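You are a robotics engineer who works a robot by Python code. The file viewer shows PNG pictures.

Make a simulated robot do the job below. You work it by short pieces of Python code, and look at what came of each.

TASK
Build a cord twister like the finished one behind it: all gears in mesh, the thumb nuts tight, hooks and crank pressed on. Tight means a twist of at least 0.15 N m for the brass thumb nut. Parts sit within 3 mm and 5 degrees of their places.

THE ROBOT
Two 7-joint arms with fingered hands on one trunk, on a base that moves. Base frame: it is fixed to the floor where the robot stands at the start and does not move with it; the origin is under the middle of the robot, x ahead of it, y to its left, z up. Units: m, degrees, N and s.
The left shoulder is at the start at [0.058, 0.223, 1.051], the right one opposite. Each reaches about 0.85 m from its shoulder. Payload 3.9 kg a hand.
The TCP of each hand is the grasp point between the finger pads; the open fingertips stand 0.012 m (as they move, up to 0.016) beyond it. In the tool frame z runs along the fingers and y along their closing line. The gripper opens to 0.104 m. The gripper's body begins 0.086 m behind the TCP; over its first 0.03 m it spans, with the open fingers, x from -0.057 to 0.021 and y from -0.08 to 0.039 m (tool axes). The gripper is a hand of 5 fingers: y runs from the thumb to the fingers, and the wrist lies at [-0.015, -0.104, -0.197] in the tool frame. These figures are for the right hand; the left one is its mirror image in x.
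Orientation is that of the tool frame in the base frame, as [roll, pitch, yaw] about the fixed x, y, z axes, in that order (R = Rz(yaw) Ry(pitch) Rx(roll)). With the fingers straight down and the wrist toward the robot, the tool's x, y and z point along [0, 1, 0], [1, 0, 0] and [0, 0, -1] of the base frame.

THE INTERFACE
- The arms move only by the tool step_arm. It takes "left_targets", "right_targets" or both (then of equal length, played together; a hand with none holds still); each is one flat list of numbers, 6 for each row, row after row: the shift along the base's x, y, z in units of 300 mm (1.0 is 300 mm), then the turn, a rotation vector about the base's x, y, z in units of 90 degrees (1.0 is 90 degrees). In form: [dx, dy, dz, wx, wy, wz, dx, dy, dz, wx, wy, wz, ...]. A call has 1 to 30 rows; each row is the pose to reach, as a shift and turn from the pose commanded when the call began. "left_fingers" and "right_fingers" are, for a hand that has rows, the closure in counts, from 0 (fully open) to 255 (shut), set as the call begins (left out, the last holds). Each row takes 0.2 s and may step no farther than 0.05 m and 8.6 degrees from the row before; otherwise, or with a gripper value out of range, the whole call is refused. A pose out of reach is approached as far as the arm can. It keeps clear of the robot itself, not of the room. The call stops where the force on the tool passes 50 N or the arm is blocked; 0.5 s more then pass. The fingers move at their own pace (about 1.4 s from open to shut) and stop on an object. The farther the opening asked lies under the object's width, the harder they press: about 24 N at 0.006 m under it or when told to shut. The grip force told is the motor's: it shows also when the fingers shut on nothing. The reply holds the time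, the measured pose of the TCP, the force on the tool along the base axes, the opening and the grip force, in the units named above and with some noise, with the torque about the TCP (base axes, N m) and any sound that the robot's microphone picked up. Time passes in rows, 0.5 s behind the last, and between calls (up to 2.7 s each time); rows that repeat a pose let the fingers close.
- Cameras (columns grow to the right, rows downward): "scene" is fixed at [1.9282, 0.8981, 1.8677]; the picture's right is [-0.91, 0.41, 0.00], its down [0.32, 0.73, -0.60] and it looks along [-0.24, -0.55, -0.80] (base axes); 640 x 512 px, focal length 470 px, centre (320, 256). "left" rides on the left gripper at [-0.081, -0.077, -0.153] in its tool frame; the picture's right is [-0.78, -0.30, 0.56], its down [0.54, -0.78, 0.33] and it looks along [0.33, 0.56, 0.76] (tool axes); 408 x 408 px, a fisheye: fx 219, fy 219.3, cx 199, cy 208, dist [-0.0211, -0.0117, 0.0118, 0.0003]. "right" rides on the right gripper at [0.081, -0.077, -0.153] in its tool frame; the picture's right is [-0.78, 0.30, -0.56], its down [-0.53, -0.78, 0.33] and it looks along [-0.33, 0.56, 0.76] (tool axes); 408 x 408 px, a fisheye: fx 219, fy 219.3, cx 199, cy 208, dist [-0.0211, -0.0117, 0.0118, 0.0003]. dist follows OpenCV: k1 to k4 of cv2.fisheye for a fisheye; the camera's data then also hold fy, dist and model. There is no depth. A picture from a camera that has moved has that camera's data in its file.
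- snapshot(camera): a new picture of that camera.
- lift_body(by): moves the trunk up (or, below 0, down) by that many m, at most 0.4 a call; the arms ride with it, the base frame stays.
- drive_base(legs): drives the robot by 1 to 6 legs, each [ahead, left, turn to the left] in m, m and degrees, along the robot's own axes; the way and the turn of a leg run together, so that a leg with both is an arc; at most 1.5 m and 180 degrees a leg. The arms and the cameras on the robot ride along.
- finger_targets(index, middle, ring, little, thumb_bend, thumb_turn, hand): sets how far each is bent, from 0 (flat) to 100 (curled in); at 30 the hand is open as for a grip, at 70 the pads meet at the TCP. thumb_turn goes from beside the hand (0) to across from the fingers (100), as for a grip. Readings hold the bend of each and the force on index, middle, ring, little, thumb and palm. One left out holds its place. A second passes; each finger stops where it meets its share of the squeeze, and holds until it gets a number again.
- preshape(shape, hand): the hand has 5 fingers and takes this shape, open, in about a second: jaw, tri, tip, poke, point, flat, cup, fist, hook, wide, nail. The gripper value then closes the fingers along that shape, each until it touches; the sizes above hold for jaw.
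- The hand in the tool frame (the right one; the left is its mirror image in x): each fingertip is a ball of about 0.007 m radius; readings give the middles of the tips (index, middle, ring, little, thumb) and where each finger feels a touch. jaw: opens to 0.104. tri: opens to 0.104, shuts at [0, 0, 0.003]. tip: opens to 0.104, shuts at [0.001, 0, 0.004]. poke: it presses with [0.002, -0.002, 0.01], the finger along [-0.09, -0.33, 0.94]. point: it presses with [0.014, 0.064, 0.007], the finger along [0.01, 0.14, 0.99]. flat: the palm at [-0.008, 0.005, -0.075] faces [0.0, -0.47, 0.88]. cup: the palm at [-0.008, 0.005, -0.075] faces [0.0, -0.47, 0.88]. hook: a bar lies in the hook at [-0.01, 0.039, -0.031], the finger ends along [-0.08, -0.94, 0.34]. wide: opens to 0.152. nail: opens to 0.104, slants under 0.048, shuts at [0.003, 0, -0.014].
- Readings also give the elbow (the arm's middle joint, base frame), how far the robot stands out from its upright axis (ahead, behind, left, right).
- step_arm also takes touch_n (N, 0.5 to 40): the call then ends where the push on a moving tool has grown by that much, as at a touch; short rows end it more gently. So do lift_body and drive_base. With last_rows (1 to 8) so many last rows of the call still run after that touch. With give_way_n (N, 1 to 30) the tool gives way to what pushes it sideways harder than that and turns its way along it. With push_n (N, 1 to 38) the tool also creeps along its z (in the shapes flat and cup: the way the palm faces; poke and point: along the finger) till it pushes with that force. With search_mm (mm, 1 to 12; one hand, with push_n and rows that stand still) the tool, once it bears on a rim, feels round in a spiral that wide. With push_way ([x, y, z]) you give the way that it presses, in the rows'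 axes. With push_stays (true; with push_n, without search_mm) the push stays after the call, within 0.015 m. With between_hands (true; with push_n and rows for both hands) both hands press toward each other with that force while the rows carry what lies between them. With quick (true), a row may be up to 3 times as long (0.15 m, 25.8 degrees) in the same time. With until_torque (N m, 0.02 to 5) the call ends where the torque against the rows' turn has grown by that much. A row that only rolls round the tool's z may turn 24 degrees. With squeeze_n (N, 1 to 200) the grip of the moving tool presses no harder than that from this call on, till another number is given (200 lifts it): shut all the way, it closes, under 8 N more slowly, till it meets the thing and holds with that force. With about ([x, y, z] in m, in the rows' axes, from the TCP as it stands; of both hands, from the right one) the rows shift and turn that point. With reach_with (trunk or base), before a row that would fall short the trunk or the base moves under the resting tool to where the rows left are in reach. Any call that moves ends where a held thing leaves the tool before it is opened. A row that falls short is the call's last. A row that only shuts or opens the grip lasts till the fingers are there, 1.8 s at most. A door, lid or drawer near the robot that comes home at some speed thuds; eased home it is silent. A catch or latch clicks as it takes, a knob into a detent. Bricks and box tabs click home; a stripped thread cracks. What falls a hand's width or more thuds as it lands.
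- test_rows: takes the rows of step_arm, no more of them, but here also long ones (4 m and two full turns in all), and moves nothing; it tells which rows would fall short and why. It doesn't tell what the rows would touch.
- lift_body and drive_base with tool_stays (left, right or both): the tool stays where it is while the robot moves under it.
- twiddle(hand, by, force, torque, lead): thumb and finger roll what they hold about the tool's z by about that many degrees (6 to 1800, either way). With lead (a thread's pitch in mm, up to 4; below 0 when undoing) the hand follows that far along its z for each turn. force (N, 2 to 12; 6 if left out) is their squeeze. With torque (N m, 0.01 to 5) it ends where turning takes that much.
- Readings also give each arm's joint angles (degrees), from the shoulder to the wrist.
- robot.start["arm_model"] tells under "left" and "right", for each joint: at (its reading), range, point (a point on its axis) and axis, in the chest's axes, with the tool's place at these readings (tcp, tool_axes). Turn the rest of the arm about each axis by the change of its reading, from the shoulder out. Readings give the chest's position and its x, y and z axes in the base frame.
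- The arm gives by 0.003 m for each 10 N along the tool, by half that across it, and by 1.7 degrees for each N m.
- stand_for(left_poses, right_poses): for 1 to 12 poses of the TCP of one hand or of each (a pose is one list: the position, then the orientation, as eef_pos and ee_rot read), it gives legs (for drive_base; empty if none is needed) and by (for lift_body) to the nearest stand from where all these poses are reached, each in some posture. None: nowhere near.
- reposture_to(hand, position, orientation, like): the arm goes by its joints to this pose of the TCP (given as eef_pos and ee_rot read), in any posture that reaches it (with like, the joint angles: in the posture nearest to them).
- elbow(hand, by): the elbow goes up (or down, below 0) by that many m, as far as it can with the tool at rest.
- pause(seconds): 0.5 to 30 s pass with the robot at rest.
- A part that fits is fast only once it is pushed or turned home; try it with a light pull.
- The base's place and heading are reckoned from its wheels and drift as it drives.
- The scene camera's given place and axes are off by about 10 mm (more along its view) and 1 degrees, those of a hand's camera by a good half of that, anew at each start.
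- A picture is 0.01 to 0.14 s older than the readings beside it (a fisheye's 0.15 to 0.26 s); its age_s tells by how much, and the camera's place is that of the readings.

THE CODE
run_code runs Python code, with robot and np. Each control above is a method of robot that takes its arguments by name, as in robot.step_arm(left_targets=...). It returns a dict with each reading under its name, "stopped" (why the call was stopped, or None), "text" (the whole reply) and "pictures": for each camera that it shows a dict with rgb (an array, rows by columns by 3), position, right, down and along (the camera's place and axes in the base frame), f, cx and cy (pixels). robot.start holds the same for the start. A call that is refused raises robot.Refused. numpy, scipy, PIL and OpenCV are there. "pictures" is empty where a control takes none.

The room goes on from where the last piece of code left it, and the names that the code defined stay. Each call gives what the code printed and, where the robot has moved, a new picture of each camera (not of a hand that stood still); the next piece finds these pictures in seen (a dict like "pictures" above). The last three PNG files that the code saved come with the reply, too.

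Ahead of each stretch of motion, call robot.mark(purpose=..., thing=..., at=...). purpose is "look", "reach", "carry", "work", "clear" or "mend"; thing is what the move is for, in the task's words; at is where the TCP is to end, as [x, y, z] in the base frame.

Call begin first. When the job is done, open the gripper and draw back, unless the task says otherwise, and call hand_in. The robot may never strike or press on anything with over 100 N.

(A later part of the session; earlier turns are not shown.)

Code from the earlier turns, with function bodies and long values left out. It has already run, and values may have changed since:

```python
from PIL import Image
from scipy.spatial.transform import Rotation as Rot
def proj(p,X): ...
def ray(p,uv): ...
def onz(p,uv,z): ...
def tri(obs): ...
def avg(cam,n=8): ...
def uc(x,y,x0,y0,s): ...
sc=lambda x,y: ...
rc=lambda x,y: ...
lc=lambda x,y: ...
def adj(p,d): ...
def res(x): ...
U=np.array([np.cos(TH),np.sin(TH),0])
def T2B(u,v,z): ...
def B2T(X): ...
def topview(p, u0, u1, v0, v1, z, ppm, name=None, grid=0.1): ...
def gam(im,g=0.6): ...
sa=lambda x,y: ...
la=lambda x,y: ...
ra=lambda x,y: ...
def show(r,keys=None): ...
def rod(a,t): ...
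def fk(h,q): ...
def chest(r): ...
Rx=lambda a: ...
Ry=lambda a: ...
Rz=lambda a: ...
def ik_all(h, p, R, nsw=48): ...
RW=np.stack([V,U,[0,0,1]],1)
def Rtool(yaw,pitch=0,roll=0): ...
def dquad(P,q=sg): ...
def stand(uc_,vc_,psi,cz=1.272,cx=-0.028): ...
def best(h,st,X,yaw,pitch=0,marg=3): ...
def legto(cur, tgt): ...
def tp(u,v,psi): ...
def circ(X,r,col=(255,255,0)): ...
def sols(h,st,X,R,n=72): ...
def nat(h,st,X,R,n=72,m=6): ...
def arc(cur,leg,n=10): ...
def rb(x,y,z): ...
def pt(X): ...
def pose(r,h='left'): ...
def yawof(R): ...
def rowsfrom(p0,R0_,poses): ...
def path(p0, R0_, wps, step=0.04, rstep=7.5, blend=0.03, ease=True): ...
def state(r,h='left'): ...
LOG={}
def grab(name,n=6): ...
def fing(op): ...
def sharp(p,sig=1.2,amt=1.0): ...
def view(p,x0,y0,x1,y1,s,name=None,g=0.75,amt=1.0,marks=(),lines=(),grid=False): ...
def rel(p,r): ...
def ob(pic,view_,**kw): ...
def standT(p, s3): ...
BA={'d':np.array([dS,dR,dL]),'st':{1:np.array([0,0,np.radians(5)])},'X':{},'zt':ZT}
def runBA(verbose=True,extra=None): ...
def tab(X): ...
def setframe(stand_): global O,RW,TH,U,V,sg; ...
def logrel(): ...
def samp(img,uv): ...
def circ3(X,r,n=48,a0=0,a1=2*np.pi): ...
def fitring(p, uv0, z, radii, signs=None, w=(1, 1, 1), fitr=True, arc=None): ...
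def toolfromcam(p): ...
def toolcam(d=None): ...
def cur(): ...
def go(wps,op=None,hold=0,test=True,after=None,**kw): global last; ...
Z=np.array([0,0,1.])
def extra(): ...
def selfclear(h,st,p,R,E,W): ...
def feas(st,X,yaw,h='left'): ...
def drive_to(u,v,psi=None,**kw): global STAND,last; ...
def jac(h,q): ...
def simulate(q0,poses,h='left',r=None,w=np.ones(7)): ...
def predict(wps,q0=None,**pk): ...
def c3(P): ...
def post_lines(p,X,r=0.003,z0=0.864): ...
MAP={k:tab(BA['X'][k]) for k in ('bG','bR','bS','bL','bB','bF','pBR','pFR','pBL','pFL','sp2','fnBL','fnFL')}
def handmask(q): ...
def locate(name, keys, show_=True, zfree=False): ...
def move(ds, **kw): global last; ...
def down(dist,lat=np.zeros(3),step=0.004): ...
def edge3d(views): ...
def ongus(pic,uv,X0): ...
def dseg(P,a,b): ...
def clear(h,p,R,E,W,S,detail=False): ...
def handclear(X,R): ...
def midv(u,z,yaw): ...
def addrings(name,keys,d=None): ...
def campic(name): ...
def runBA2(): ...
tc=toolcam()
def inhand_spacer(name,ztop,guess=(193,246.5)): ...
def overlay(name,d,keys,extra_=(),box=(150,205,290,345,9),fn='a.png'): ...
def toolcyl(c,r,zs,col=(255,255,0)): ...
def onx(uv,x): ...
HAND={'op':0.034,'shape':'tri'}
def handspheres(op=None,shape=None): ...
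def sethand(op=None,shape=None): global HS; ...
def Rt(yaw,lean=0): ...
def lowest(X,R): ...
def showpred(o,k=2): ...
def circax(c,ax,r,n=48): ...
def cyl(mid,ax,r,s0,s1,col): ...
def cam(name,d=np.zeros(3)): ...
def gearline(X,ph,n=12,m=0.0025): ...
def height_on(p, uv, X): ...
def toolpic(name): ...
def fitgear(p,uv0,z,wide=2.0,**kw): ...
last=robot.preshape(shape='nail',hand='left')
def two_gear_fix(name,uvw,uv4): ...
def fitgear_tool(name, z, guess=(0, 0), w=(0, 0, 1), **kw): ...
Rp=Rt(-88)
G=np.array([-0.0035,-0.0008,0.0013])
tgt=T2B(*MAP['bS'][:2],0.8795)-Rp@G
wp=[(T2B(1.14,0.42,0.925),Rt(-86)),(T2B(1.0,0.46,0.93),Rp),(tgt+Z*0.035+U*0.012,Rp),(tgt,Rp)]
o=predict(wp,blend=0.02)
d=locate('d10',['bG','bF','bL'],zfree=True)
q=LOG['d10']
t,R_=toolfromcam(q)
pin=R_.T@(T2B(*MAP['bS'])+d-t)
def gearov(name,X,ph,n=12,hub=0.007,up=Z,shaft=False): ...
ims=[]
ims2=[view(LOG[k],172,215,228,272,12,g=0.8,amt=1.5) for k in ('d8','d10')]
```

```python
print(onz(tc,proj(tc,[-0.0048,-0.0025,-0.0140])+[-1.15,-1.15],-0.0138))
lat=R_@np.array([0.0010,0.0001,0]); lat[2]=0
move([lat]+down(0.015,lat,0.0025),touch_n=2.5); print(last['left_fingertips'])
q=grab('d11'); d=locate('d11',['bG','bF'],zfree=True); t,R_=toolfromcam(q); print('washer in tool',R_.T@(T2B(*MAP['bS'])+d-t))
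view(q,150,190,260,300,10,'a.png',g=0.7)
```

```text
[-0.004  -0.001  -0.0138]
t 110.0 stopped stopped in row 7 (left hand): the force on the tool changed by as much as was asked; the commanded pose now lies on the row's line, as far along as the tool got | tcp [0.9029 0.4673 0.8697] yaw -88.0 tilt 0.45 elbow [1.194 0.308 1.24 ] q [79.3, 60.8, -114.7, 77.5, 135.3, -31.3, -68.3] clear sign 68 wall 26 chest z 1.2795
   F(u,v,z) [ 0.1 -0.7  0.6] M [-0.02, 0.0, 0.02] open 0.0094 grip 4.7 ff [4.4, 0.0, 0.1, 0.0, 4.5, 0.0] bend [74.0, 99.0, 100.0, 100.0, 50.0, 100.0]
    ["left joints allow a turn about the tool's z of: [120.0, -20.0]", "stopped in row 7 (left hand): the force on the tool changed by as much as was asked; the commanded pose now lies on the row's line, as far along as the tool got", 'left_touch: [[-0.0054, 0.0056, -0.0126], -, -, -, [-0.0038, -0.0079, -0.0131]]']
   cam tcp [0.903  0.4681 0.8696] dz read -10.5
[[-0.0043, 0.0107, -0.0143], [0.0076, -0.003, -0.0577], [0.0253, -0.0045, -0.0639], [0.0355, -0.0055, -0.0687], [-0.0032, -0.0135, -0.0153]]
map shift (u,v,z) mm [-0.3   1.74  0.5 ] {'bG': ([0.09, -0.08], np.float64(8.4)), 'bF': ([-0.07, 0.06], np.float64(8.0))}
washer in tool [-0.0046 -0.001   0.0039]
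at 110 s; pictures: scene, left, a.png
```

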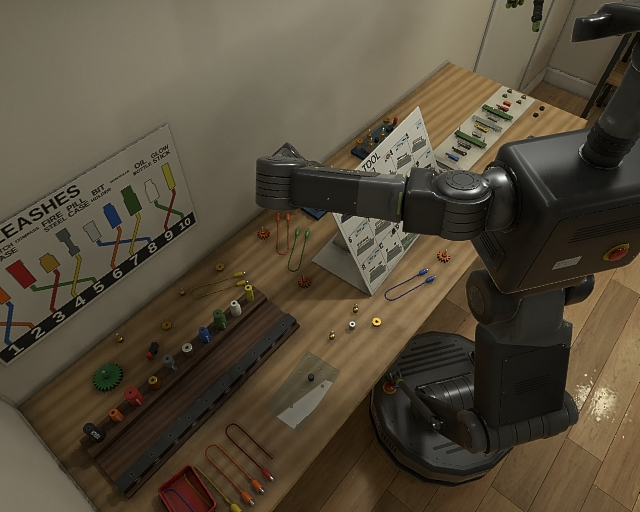

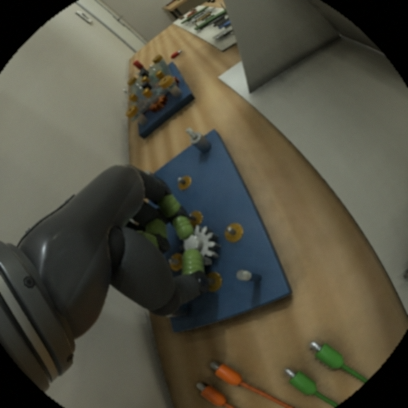

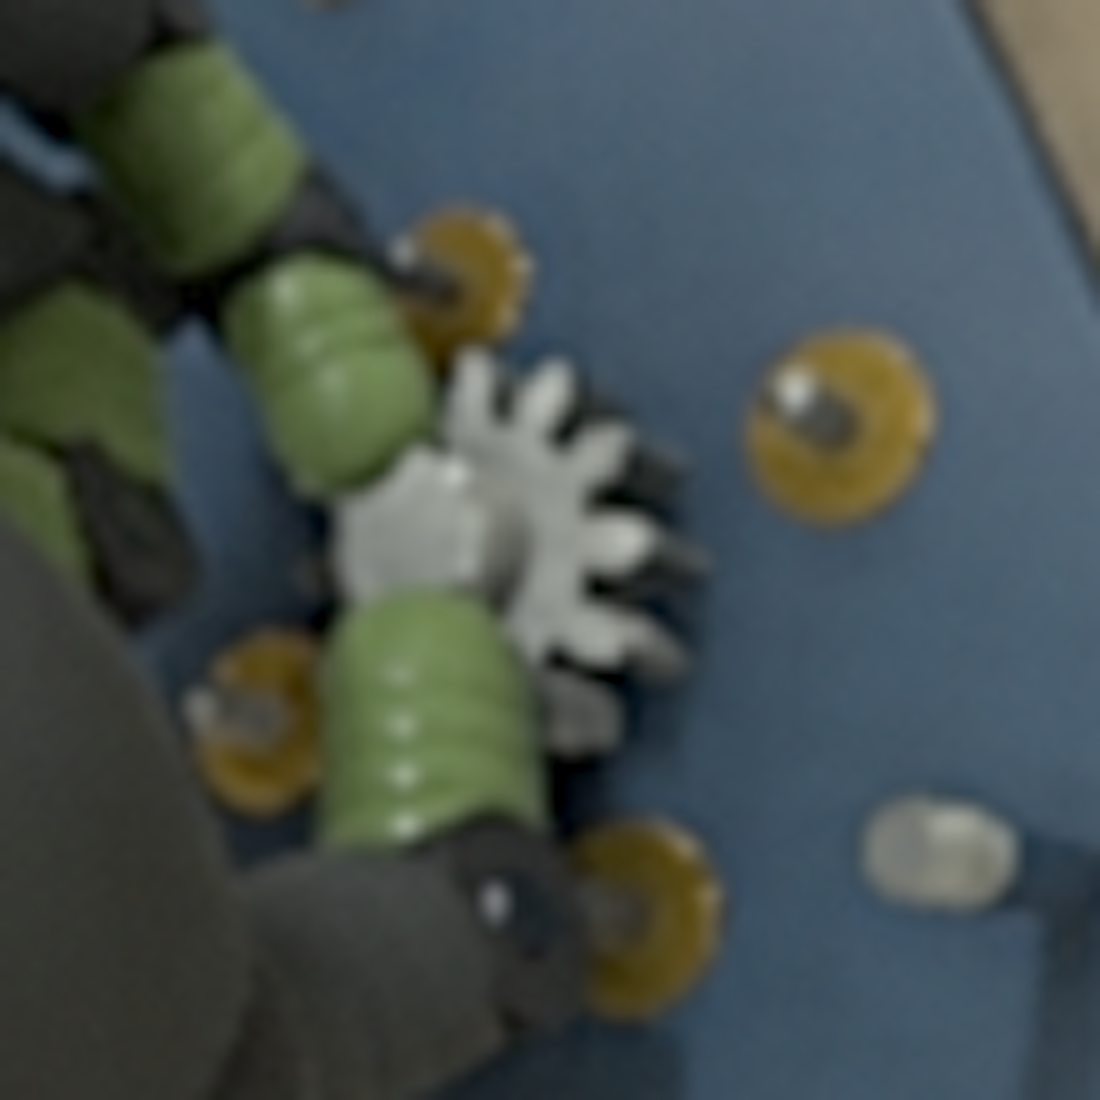

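```python
t,R=cur(); robot.mark(purpose='clear',thing='white gear on the middle pin',at=list(t+Z*0.06))
move([np.zeros(3)],op=0.022)
move([Z*0.012,Z*0.035,Z*0.06,Z*0.07])
q=grab('d12'); d=locate('d12',['bG','bF','bL','bR'],zfree=True); p=cam('d12',d)
X,ph,s_=fitgear(p,proj(p,T2B(*MAP['bS'])+Z*0.008),MAP['bS'][2]+0.008,w=(1,1,0)); print(B2T(X),MAP['bS'],ph,s_)
view(q,190,210,290,310,10,'a.png',g=0.7,lines=[proj(p,gearline(T2B(*MAP['bS'])+Z*0.008,ph)),(proj(p,circ3(T2B(*MAP['bS'])+Z*0.0153,0.007)),(255,255,0))])
```

```text
t 111.5 stopped None | tcp [0.9007 0.4677 0.8725] yaw -87.8 tilt 0.22 elbow [1.195 0.309 1.24 ] q [79.6, 60.8, -114.7, 77.5, 135.1, -31.4, -68.0] clear sign 69 wall 26 chest z 1.2795
   F(u,v,z) [ 0.  -0.4  0.5] M [-0.01, -0.02, 0.03] open 0.0219 grip 0.1 ff [0.0, 0.0, 0.1, 0.0, 0.1, 0.0] bend [72.0, 93.0, 96.0, 98.0, 50.0, 100.0]
    ["left joints allow a turn about the tool's z of: [120.0, -20.0]", 'left_mean force: [0.07, 0.14, -0.14]']
   cam tcp [0.9026 0.4674 0.8713] dz read 2.8
t 112.7 stopped None | tcp [0.9011 0.4676 0.9426] yaw -87.8 tilt 0.20 elbow [1.216 0.302 1.274] q [92.6, 65.3, -119.1, 85.1, 128.6, -36.4, -57.6] clear sign 61 wall 26 chest z 1.2779
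   F(u,v,z) [-0.4 -0.1 -0.5] M [-0.02, 0.0, -0.02] open 0.022 grip 0.1 ff [0.0, 0.1, 0.0, 0.0, 0.1, 0.1] bend [72.0, 93.0, 95.0, 96.0, 50.0, 100.0]
    ["left joints allow a turn about the tool's z of: [130.0, -10.0]"]
   cam tcp [0.9015 0.467  0.9419] dz read 70.1
map shift (u,v,z) mm [-1.22  0.46  1.65] {'bG': ([0.04, -0.3], np.float64(8.1)), 'bF': ([-0.04, 0.16], np.float64(8.2)), 'bL': ([-0.06, -0.11], np.float64(8.2)), 'bR': ([0.08, 0.14], np.float64(8.1))}
[0.9037 0.4628 0.8732] [0.9041 0.4617 0.8652] 8.61226369997888 5.085048719701217
at 113 s; pictures: scene, left, a.png
```

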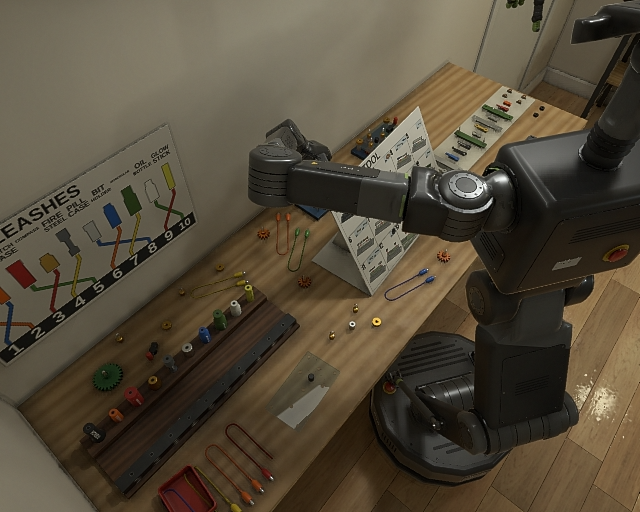

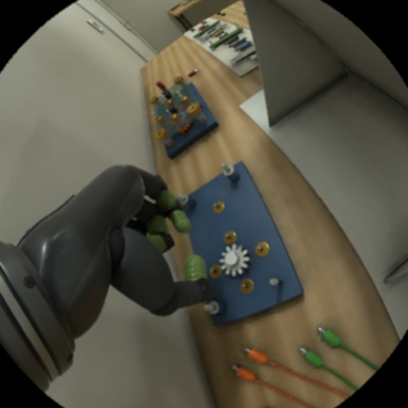

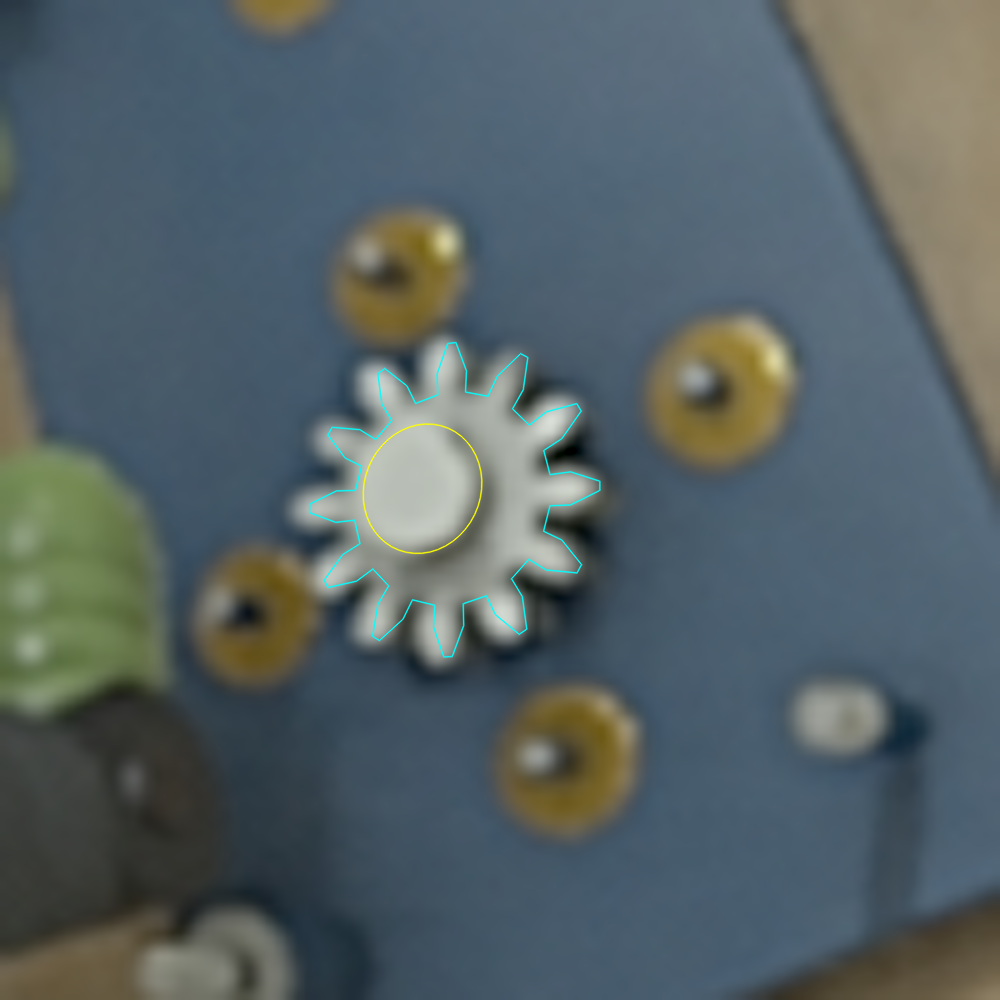

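```python
PHS=8.6
robot.mark(purpose='reach',thing='orange gear',at=list(T2B(*MAP['g4'][:2],0.878)))
last=robot.preshape(shape='tip',hand='left'); print(last['left_fingertips'],last['left_bend'])
sethand(0.022,'tip')
Rg=Rt(-90); c=T2B(*MAP['g4'][:2],0)
wp=[(T2B(1.08,0.44,0.945),Rt(-88)),(T2B(1.15,0.37,0.935),Rg),(c+Z*0.908,Rg)]
o=predict(wp,blend=0.03); showpred(o,3)
go(wp,op=0.022,blend=0.03); print(last['left_fingertips'])
q=grab('e0'); pa=adj(q,BA['d'][2]); t,R=toolfromcam(q)
X,ph,s_=fitgear(pa,proj(pa,T2B(*MAP['g4'])),0.858,w=(1,-0.5,-0.5)); print(B2T(X),ph,s_,R.T@(X-t))
view(q,160,200,270,310,10,'a.png',g=0.7,lines=gearov('e0',X,ph,shaft=True),marks=[proj(tc,x) for x in q['tips']])
```

```text
[[-0.0008, 0.0568, 0.0029], [0.007, -0.0046, -0.048], [0.0255, -0.007, -0.0559], [0.0364, -0.008, -0.0625], [-0.0012, -0.0566, 0.0016]] [32.0, 93.0, 95.0, 96.0, 36.0, 98.0]
pred: min sign 53 wall 30 maxerr 0.0000 end q [  89.  113. -123.  110.  122.  -44.  -84.] elbow [1.384 0.093 1.269] end sign 61
   [  92   68 -119   86  129  -37  -60] [1.23 0.29 1.27] [59. 30.] 0.0000
   [  93   85 -119   90  130  -45  -72] [1.31 0.23 1.27] [57. 48.] 0.0000
   [  93  102 -119   97  127  -51  -82] [1.36 0.15 1.27] [109. 108.] 0.0000
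   [  89  113 -123  110  122  -44  -84] [1.38 0.09 1.27] [ 61. 193.] 0.0000
   [  89  113 -123  110  122  -44  -84] [1.38 0.09 1.27] [ 61. 193.] 0.0000
t 116.3 stopped None | tcp [1.1515 0.2967 0.9082] yaw -90.0 tilt 0.28 elbow [1.381 0.095 1.274] q [87.5, 113.0, -122.4, 109.8, 123.3, -43.4, -85.2] clear sign 63 wall 194 chest z 1.2791
   F(u,v,z) [0.7 0.5 0.1] M [-0.01, 0.02, -0.01] open 0.0224 grip 0.1 ff [0.0, 0.0, 0.0, 0.1, 0.0, 0.1] bend [62.0, 93.0, 95.0, 96.0, 61.0, 100.0]
    ["left joints allow a turn about the tool's z of: [160.0, -30.0]"]
   cam tcp [1.1501 0.2964 0.909 ] yaw -90.1 z axis [ 0.0035  0.001  -1.    ]
[[-0.0002, 0.0171, 0.004], [0.0088, -0.0029, -0.0471], [0.0255, -0.007, -0.0559], [0.0367, -0.009, -0.0613], [0.0001, -0.0188, 0.0028]]
[1.1472 0.3006 0.858 ] 3.9942450374249425 0.8188993858279688 [0.0041 0.003  0.051 ]
at 116 s; pictures: scene, left, a.png
```

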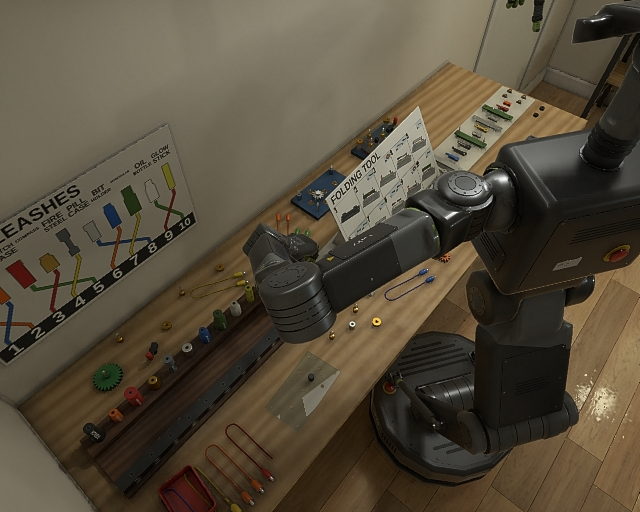

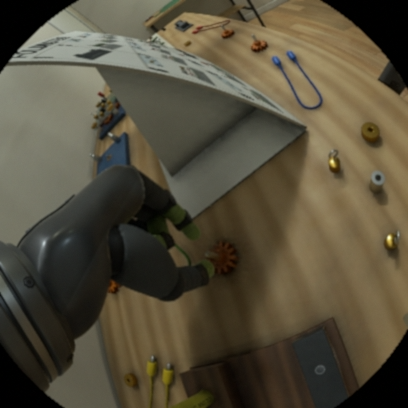

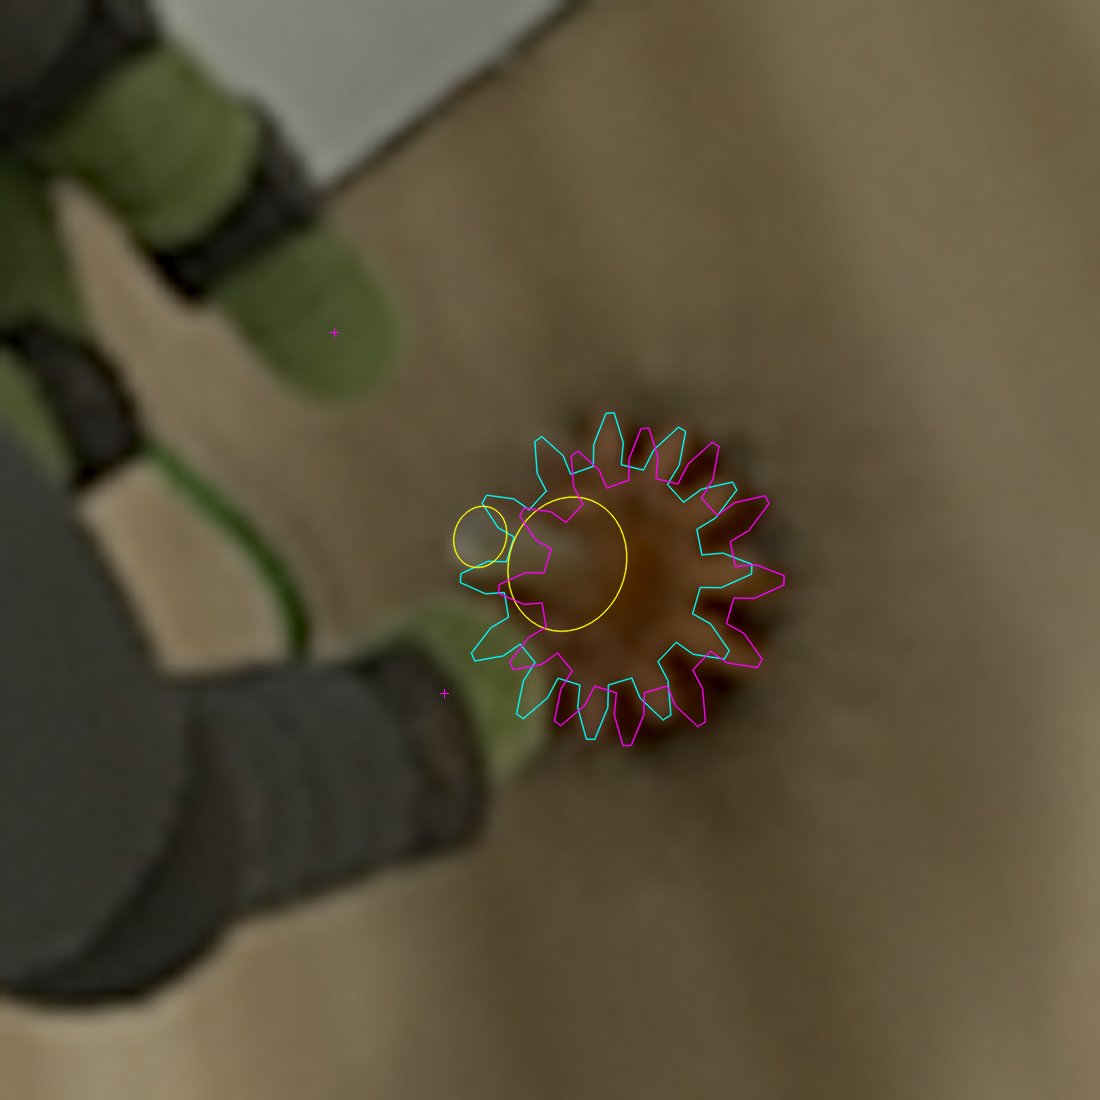

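```python
import inspect
q=grab('e1')
gt,ph,s_,X=fitgear_tool('e1',0.051,guess=(0.004,0.003),w=(1,-0.5,-0.5))
print(gt,ph,s_,B2T(X))
view(q,130,190,290,350,6,'a.png',lines=gearov('e1',X,ph,shaft=True)+toolcyl((0,-0.0005),0.003,[0.004]))
view(q,0,0,408,408,2,'b.png')
print(last['left_fingertips'])
```

```text
[0.004  0.0029 0.051 ] 3.937480469728126 0.8263410494431856 [1.1472 0.3006 0.858 ]
[[-0.0002, 0.0171, 0.004], [0.0088, -0.0029, -0.0471], [0.0255, -0.007, -0.0559], [0.0367, -0.009, -0.0613], [0.0001, -0.0188, 0.0028]]
at 116 s; pictures: a.png, b.png
```

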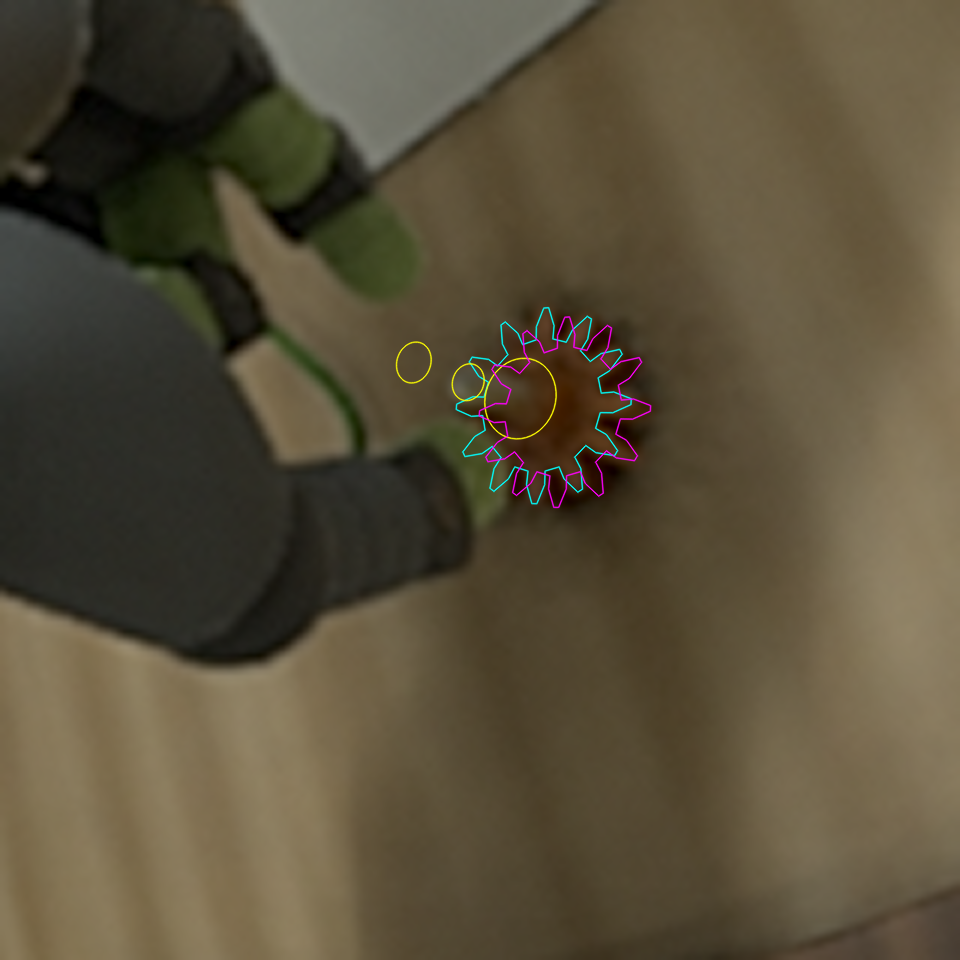

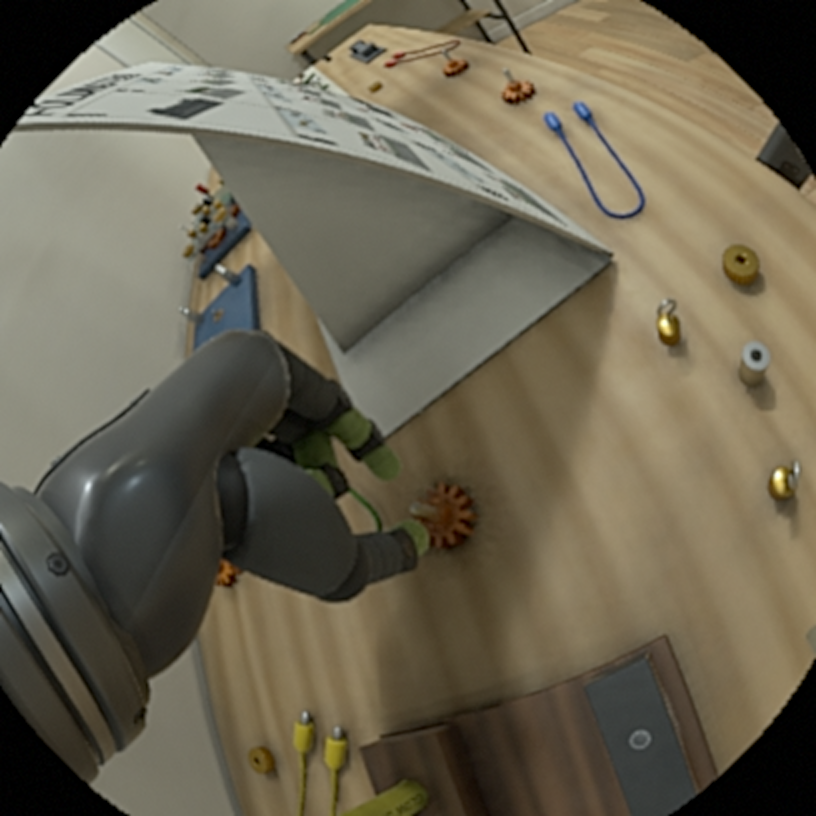

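```python
t,R=cur()
lat=R@np.array([gt[0]+0.0005,gt[1]+0.0005,0]); lat[2]=0
dz=t[2]-0.878
robot.mark(purpose="reach",thing="orange gear",at=list(t+lat-Z*dz))
move([lat*0.7-Z*0.006,lat-Z*0.015,lat-Z*0.024,lat-Z*(dz-0.002),lat-Z*dz],touch_n=4)
q=grab('e2')
t,R=cur()
gt2,ph,s_,X=fitgear_tool('e2',t[2]-0.858,guess=(0,0),w=(1,-0.5,-0.5))
print(gt2,ph,s_,B2T(X))
view(q,130,190,290,350,6,'a.png',lines=gearov('e2',X,ph,shaft=True)+toolcyl((0,-0.0005),0.003,[-0.006],(255,0,0)))
view(q,130,190,290,350,6,'b.png',g=0.6)
```

```text
t 118.1 stopped None | tcp [1.1453 0.3015 0.8774] yaw -90.1 tilt 0.28 elbow [1.372 0.117 1.268] q [89.7, 108.6, -129.8, 106.2, 126.9, -38.5, -89.6] clear sign 76 wall 189 chest z 1.2791
   F(u,v,z) [-0.8 -0.2 -0.5] M [-0.01, 0.0, -0.03] open 0.0224 grip 0.0 ff [0.1, 0.1, 0.0, 0.0, 0.1, 0.0] bend [62.0, 93.0, 95.0, 96.0, 61.0, 100.0]
    ["left joints allow a turn about the tool's z of: [160.0, -30.0]"]
   cam tcp [1.1465 0.3005 0.8771] dz read -30.8
[-0.0021 -0.0032  0.0191] 5.0915807751148465 0.7804738873627161 [1.1498 0.2985 0.858 ]
at 118 s; pictures: scene, left, a.png, b.png
```

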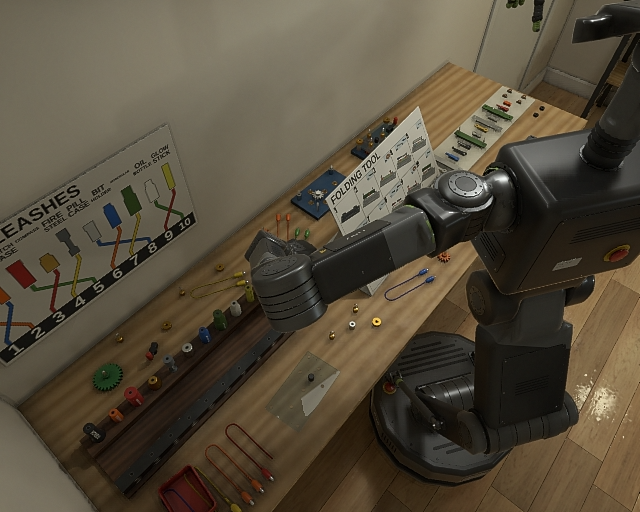

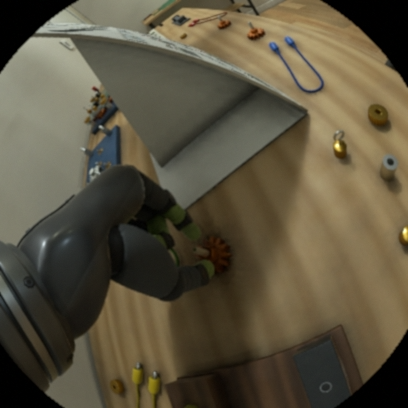

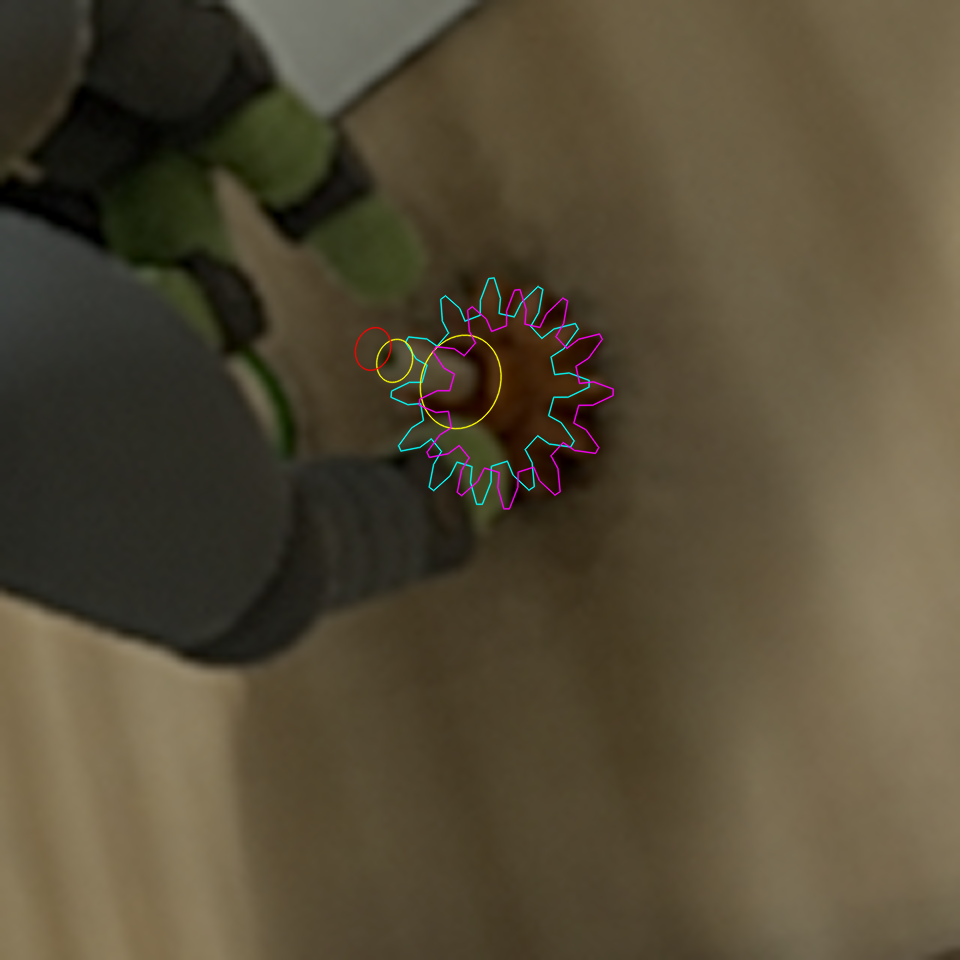

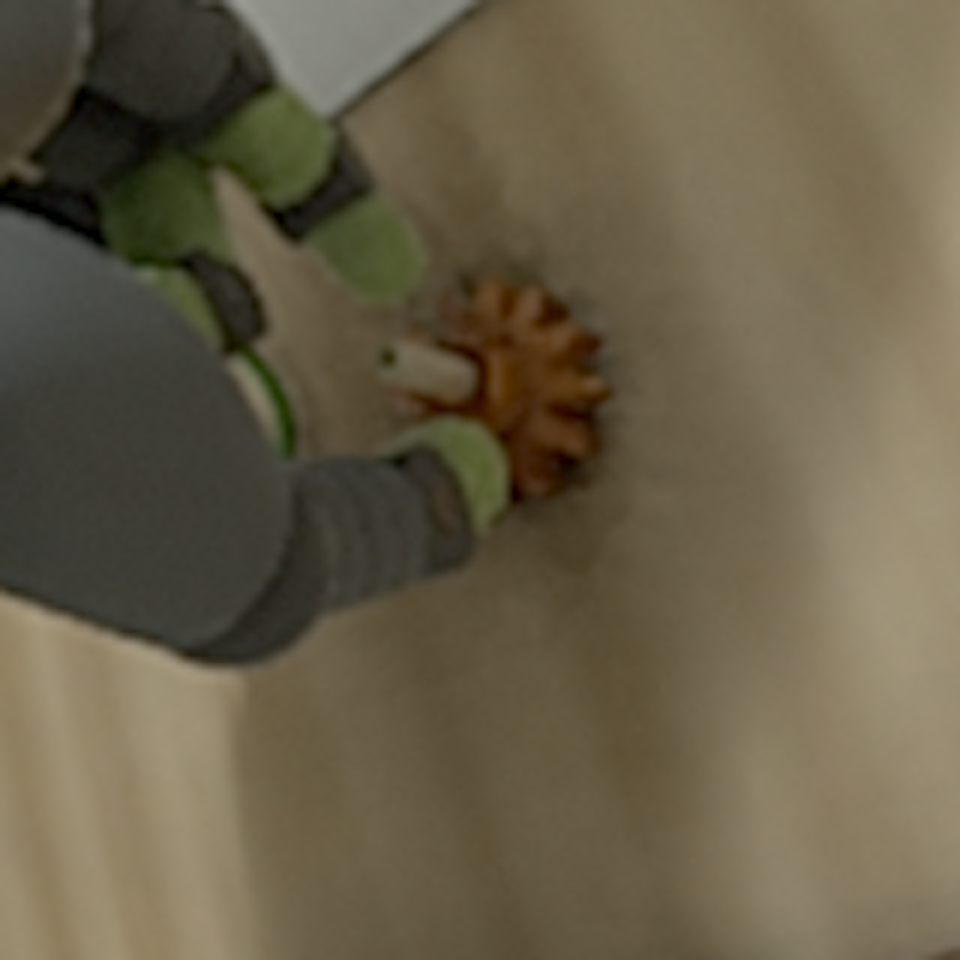

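```python
for n in ('e0','e1','e2'):
    t,R=toolfromcam(LOG[n]); print(n,B2T(t),B2T(LOG[n]['tcp']),RW.T@R[:,2],RW.T@LOG[n]['R'][:,2])
for z in (0.017,0.019,0.021,0.023,0.025):
    print(z,fitgear_tool('e2',z,guess=(-0.002+(z-0.019)*0.47,-0.003+(z-0.019)*0.45),w=(1,-0.5,-0.5))[:3])
q=LOG['e2']
tips=np.array(last['left_fingertips'])
def ball(c,r=0.007):
    c=np.asarray(c); d=c-tc['position']; d/=np.linalg.norm(d); a=np.cross(d,[0,0,1]); a/=np.linalg.norm(a); b=np.cross(d,a)
    th=np.linspace(0,2*np.pi,40)[:,None]; return proj(tc,c+r*(np.cos(th)*a+np.sin(th)*b))
view(q,170,215,250,295,12,'a.png',g=0.55,amt=1.5,lines=[ball(tips[0]),ball(tips[4])],grid=True)
```

```text
e0 [1.1501 0.2964 0.909 ] [1.1515 0.2967 0.9082] [ 0.0035  0.001  -1.    ] [ 0.0035 -0.0035 -1.    ]
e1 [1.1501 0.2964 0.909 ] [1.1515 0.2967 0.9082] [ 0.0035  0.001  -1.    ] [ 0.0035 -0.0035 -1.    ]
e2 [1.1465 0.3005 0.8771] [1.1453 0.3015 0.8774] [ 0.0036  0.0002 -1.    ] [ 0.0035 -0.0035 -1.    ]
0.017 (array([-0.0032, -0.0042,  0.017 ]), np.float64(5.171148982115919), np.float64(0.7889093477557667))
0.019 (array([-0.0022, -0.0033,  0.019 ]), np.float64(5.098443895343974), np.float64(0.7807785138602028))
0.021 (array([-0.0012, -0.0023,  0.021 ]), np.float64(4.979572251045602), np.float64(0.7702627578808194))
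0.023 (array([-0.0001, -0.0013,  0.023 ]), np.float64(4.582310903071652), np.float64(0.7594310223457952))
0.025 (array([ 0.0009, -0.0004,  0.025 ]), np.float64(4.515473194786399), np.float64(0.7476663579589027))
at 118 s; pictures: a.png
```

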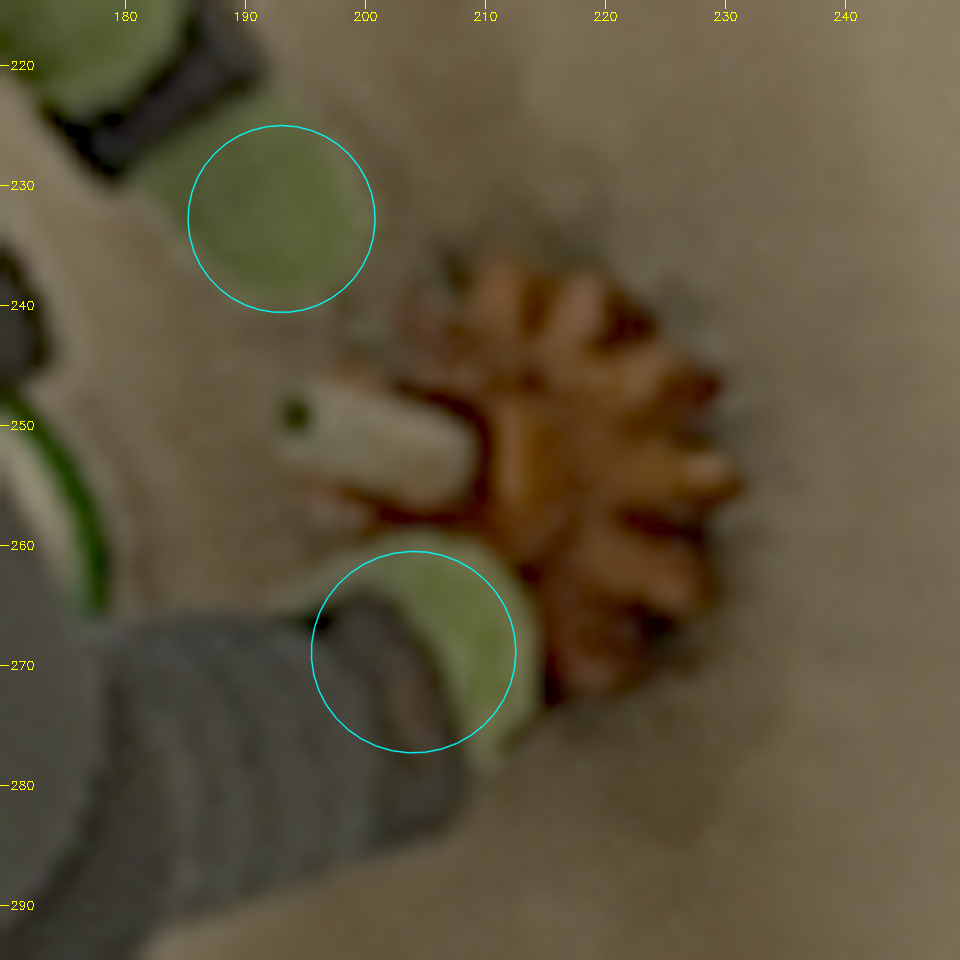

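```python
t,R=cur()
lat=R@np.array([-0.0015,-0.0022,0]); lat[2]=0
move([lat])
q=grab('e3'); t,R=cur()
gt3,ph,s_,X=fitgear_tool('e3',0.0195,guess=(-0.001,-0.001),w=(1,-0.5,-0.5)); print(gt3,ph,s_)
if abs(gt3[0]+0.0005)<0.0016 and abs(gt3[1]+0.0005)<0.0025:
    last=robot.step_arm(left_targets=[0.0]*6,left_fingers=255,squeeze_n=5); state(last); print(last['left_fingertips'])
    q=grab('e4'); 
    gt4,ph4,s_,X=fitgear_tool('e4',0.0195,guess=(-0.0005,-0.0005),w=(1,-0.5,-0.5)); print(gt4,ph4,s_)
tips=np.array(last['left_fingertips'])
view(q,170,215,250,295,12,'a.png',g=0.55,amt=1.5,lines=[ball(tips[0]),ball(tips[4])],grid=True)
```

```text
t 118.7 stopped None | tcp [1.1471 0.2993 0.8774] yaw -90.1 tilt 0.28 elbow [1.374 0.114 1.268] q [89.6, 109.0, -129.8, 106.3, 126.9, -38.6, -90.0] clear sign 75 wall 191 chest z 1.2791
   F(u,v,z) [-0.3  0.2  0.6] M [0.0, 0.03, -0.01] open 0.0224 grip 0.0 ff [0.0, 0.0, 0.0, 0.0, 0.1, 0.0] bend [62.0, 93.0, 95.0, 96.0, 61.0, 100.0]
    ["left joints allow a turn about the tool's z of: [160.0, -30.0]"]
   cam tcp [1.1488 0.2991 0.8769] dz read 0.0
[-0.0005 -0.0013  0.0195] 4.298459964858199 0.7301404181451148
t 120.4 stopped None | tcp [1.1472 0.2992 0.8778] yaw -90.0 tilt 0.22 elbow [1.375 0.114 1.272] q [89.6, 109.0, -129.7, 106.3, 126.9, -38.7, -89.9] clear sign 75 wall 192 chest z 1.2791
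   F(u,v,z) [1.6 0.6 2.2] M [0.01, 0.0, 0.01] open 0.0001 grip 3.5 ff [6.9, 0.1, 0.1, 0.1, 7.3, 0.0] bend [67.0, 97.0, 98.0, 100.0, 69.0, 100.0]
    ["left joints allow a turn about the tool's z of: [160.0, -30.0]", 'left_mean force: [-0.03, 0.0, 0.46]', 'left_touch: [[-0.0004, 0.0005, 0.0046], -, -, -, [-0.0001, -0.0064, 0.0045]]']
[[-0.0017, 0.004, 0.0038], [0.0097, -0.0035, -0.0529], [0.0239, -0.0064, -0.0599], [0.0362, -0.0079, -0.067], [0.0, -0.0118, 0.0041]]
[-0.0002 -0.0016  0.0195] -2.2467847540660224 0.662819679268485
at 120 s; pictures: scene, left, a.png
```

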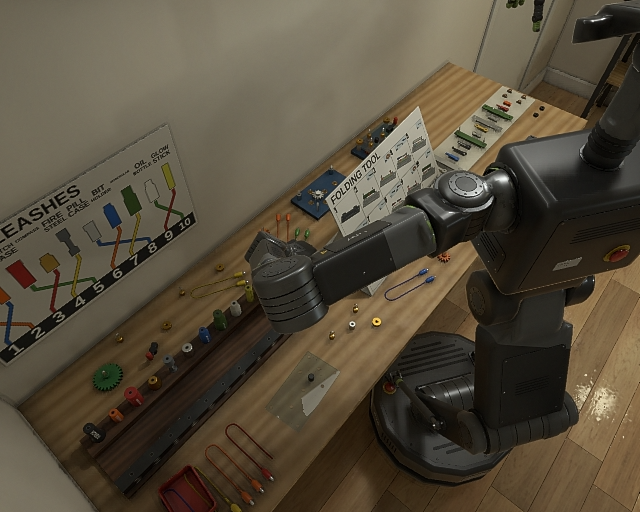

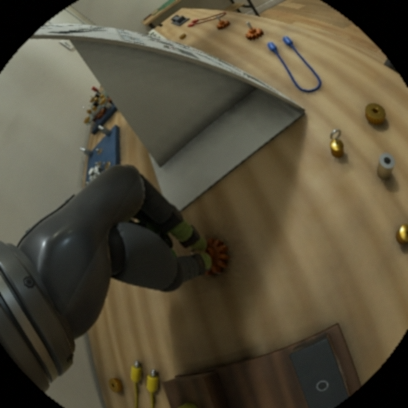

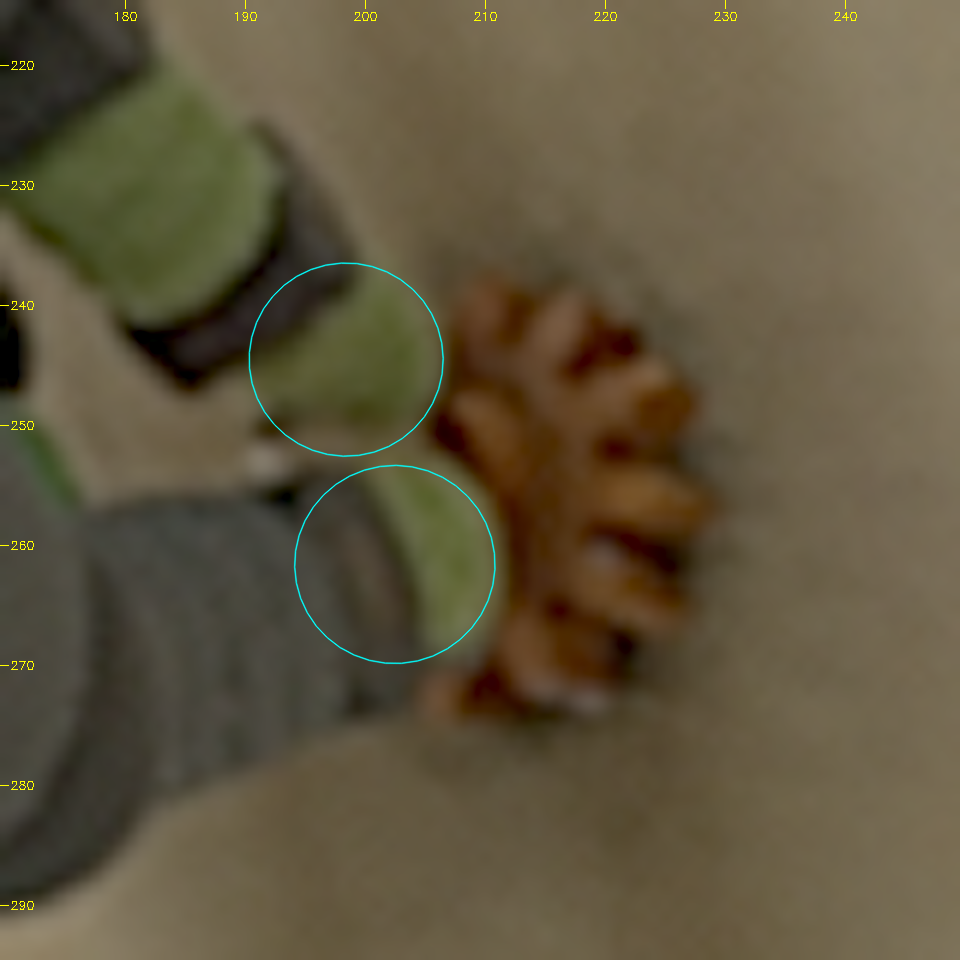

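```python
t,R=cur()
robot.mark(purpose="carry",thing="orange gear",at=list(T2B(MAP['bF'][0],MAP['bF'][1],0.8925)))
wps=[(t+Z*0.05,R),(T2B(1.125,0.39,0.94),Rt(-90)),(T2B(1.05,0.435,0.94),Rt(-90)),(T2B(0.97,0.433,0.94),Rt(-90)),(T2B(0.9047,0.4313,0.938),Rt(-90))]
o=predict(wps); showpred(o,1)
move([Z*0.004,Z*0.012,Z*0.026,Z*0.045])
q=grab('e5')
gt5,ph5,s_,X=fitgear_tool('e5',0.0195,guess=(-0.0005,-0.0015),w=(1,-0.5,-0.5)); print(gt5,ph5,s_)
tips=np.array(last['left_fingertips']); print(tips)
view(q,170,215,250,295,12,'a.png',g=0.55,amt=1.5,lines=gearov('e5',X,ph5,shaft=True),grid=True)
view(q,170,215,250,295,12,'b.png',g=0.55,amt=1.5,grid=True)
```

```text
pred: min sign 30 wall 56 maxerr 0.0000 end q [  91.   68. -119.   92.  122.  -34.  -53.] elbow [1.231 0.293 1.273] end sign 30
   [  88  111 -125  108  124  -41  -86] [1.38 0.1  1.27] [ 67. 192.] 0.0000
   [  87  111 -119  109  123  -46  -82] [1.38 0.1  1.27] [ 63. 178.] 0.0000
   [  89  107 -117  104  125  -48  -81] [1.38 0.13 1.27] [ 79. 147.] 0.0000
   [  90  101 -117   99  127  -49  -80] [1.36 0.16 1.27] [102. 113.] 0.0000
   [  91   96 -117   95  128  -49  -79] [1.35 0.18 1.27] [85. 86.] 0.0000
   [  91   90 -117   93  129  -47  -76] [1.33 0.21 1.27] [63. 68.] 0.0000
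   [  91   85 -117   92  129  -44  -72] [1.31 0.23 1.27] [47. 57.] 0.0000
   [  91   80 -117   93  127  -41  -66] [1.29 0.25 1.27] [38. 56.] 0.0000
   [  91   76 -118   93  125  -38  -61] [1.27 0.27 1.27] [35. 57.] 0.0000
   [  91   70 -118   93  123  -35  -55] [1.24 0.29 1.27] [31. 58.] 0.0000
   [  91   68 -119   92  122  -34  -53] [1.23 0.29 1.27] [30. 59.] 0.0000
   [  91   68 -119   92  122  -34  -53] [1.23 0.29 1.27] [30. 59.] 0.0000
t 122.4 stopped None | tcp [1.149  0.2994 0.9239] yaw -90.1 tilt 0.22 elbow [1.385 0.09  1.278] q [86.1, 113.6, -118.7, 111.0, 122.7, -45.1, -83.0] clear sign 57 wall 191 chest z 1.2791
   F(u,v,z) [-0.2 -1.5 -0.9] M [0.03, 0.03, -0.01] open 0.0001 grip 3.4 ff [5.4, 0.1, 0.0, 0.0, 5.5, 0.0] bend [67.0, 97.0, 99.0, 100.0, 70.0, 100.0]
    ["left joints allow a turn about the tool's z of: [150.0, -30.0]", 'left_touch: [[-0.0005, -0.0002, 0.0042], -, -, -, [0.0003, -0.0055, 0.004]]']
   cam tcp [1.1474 0.299  0.9214] dz read 46.1
[-0.0025 -0.0019  0.0195] -4.244138126854459 0.5200909397764508
[[-0.0021  0.006   0.0035]
 [ 0.0095 -0.0037 -0.0535]
 [ 0.0247 -0.0058 -0.0614]
 [ 0.0355 -0.0063 -0.0658]
 [ 0.     -0.0118  0.0041]]
at 122 s; pictures: scene, left, a.png, b.png
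```

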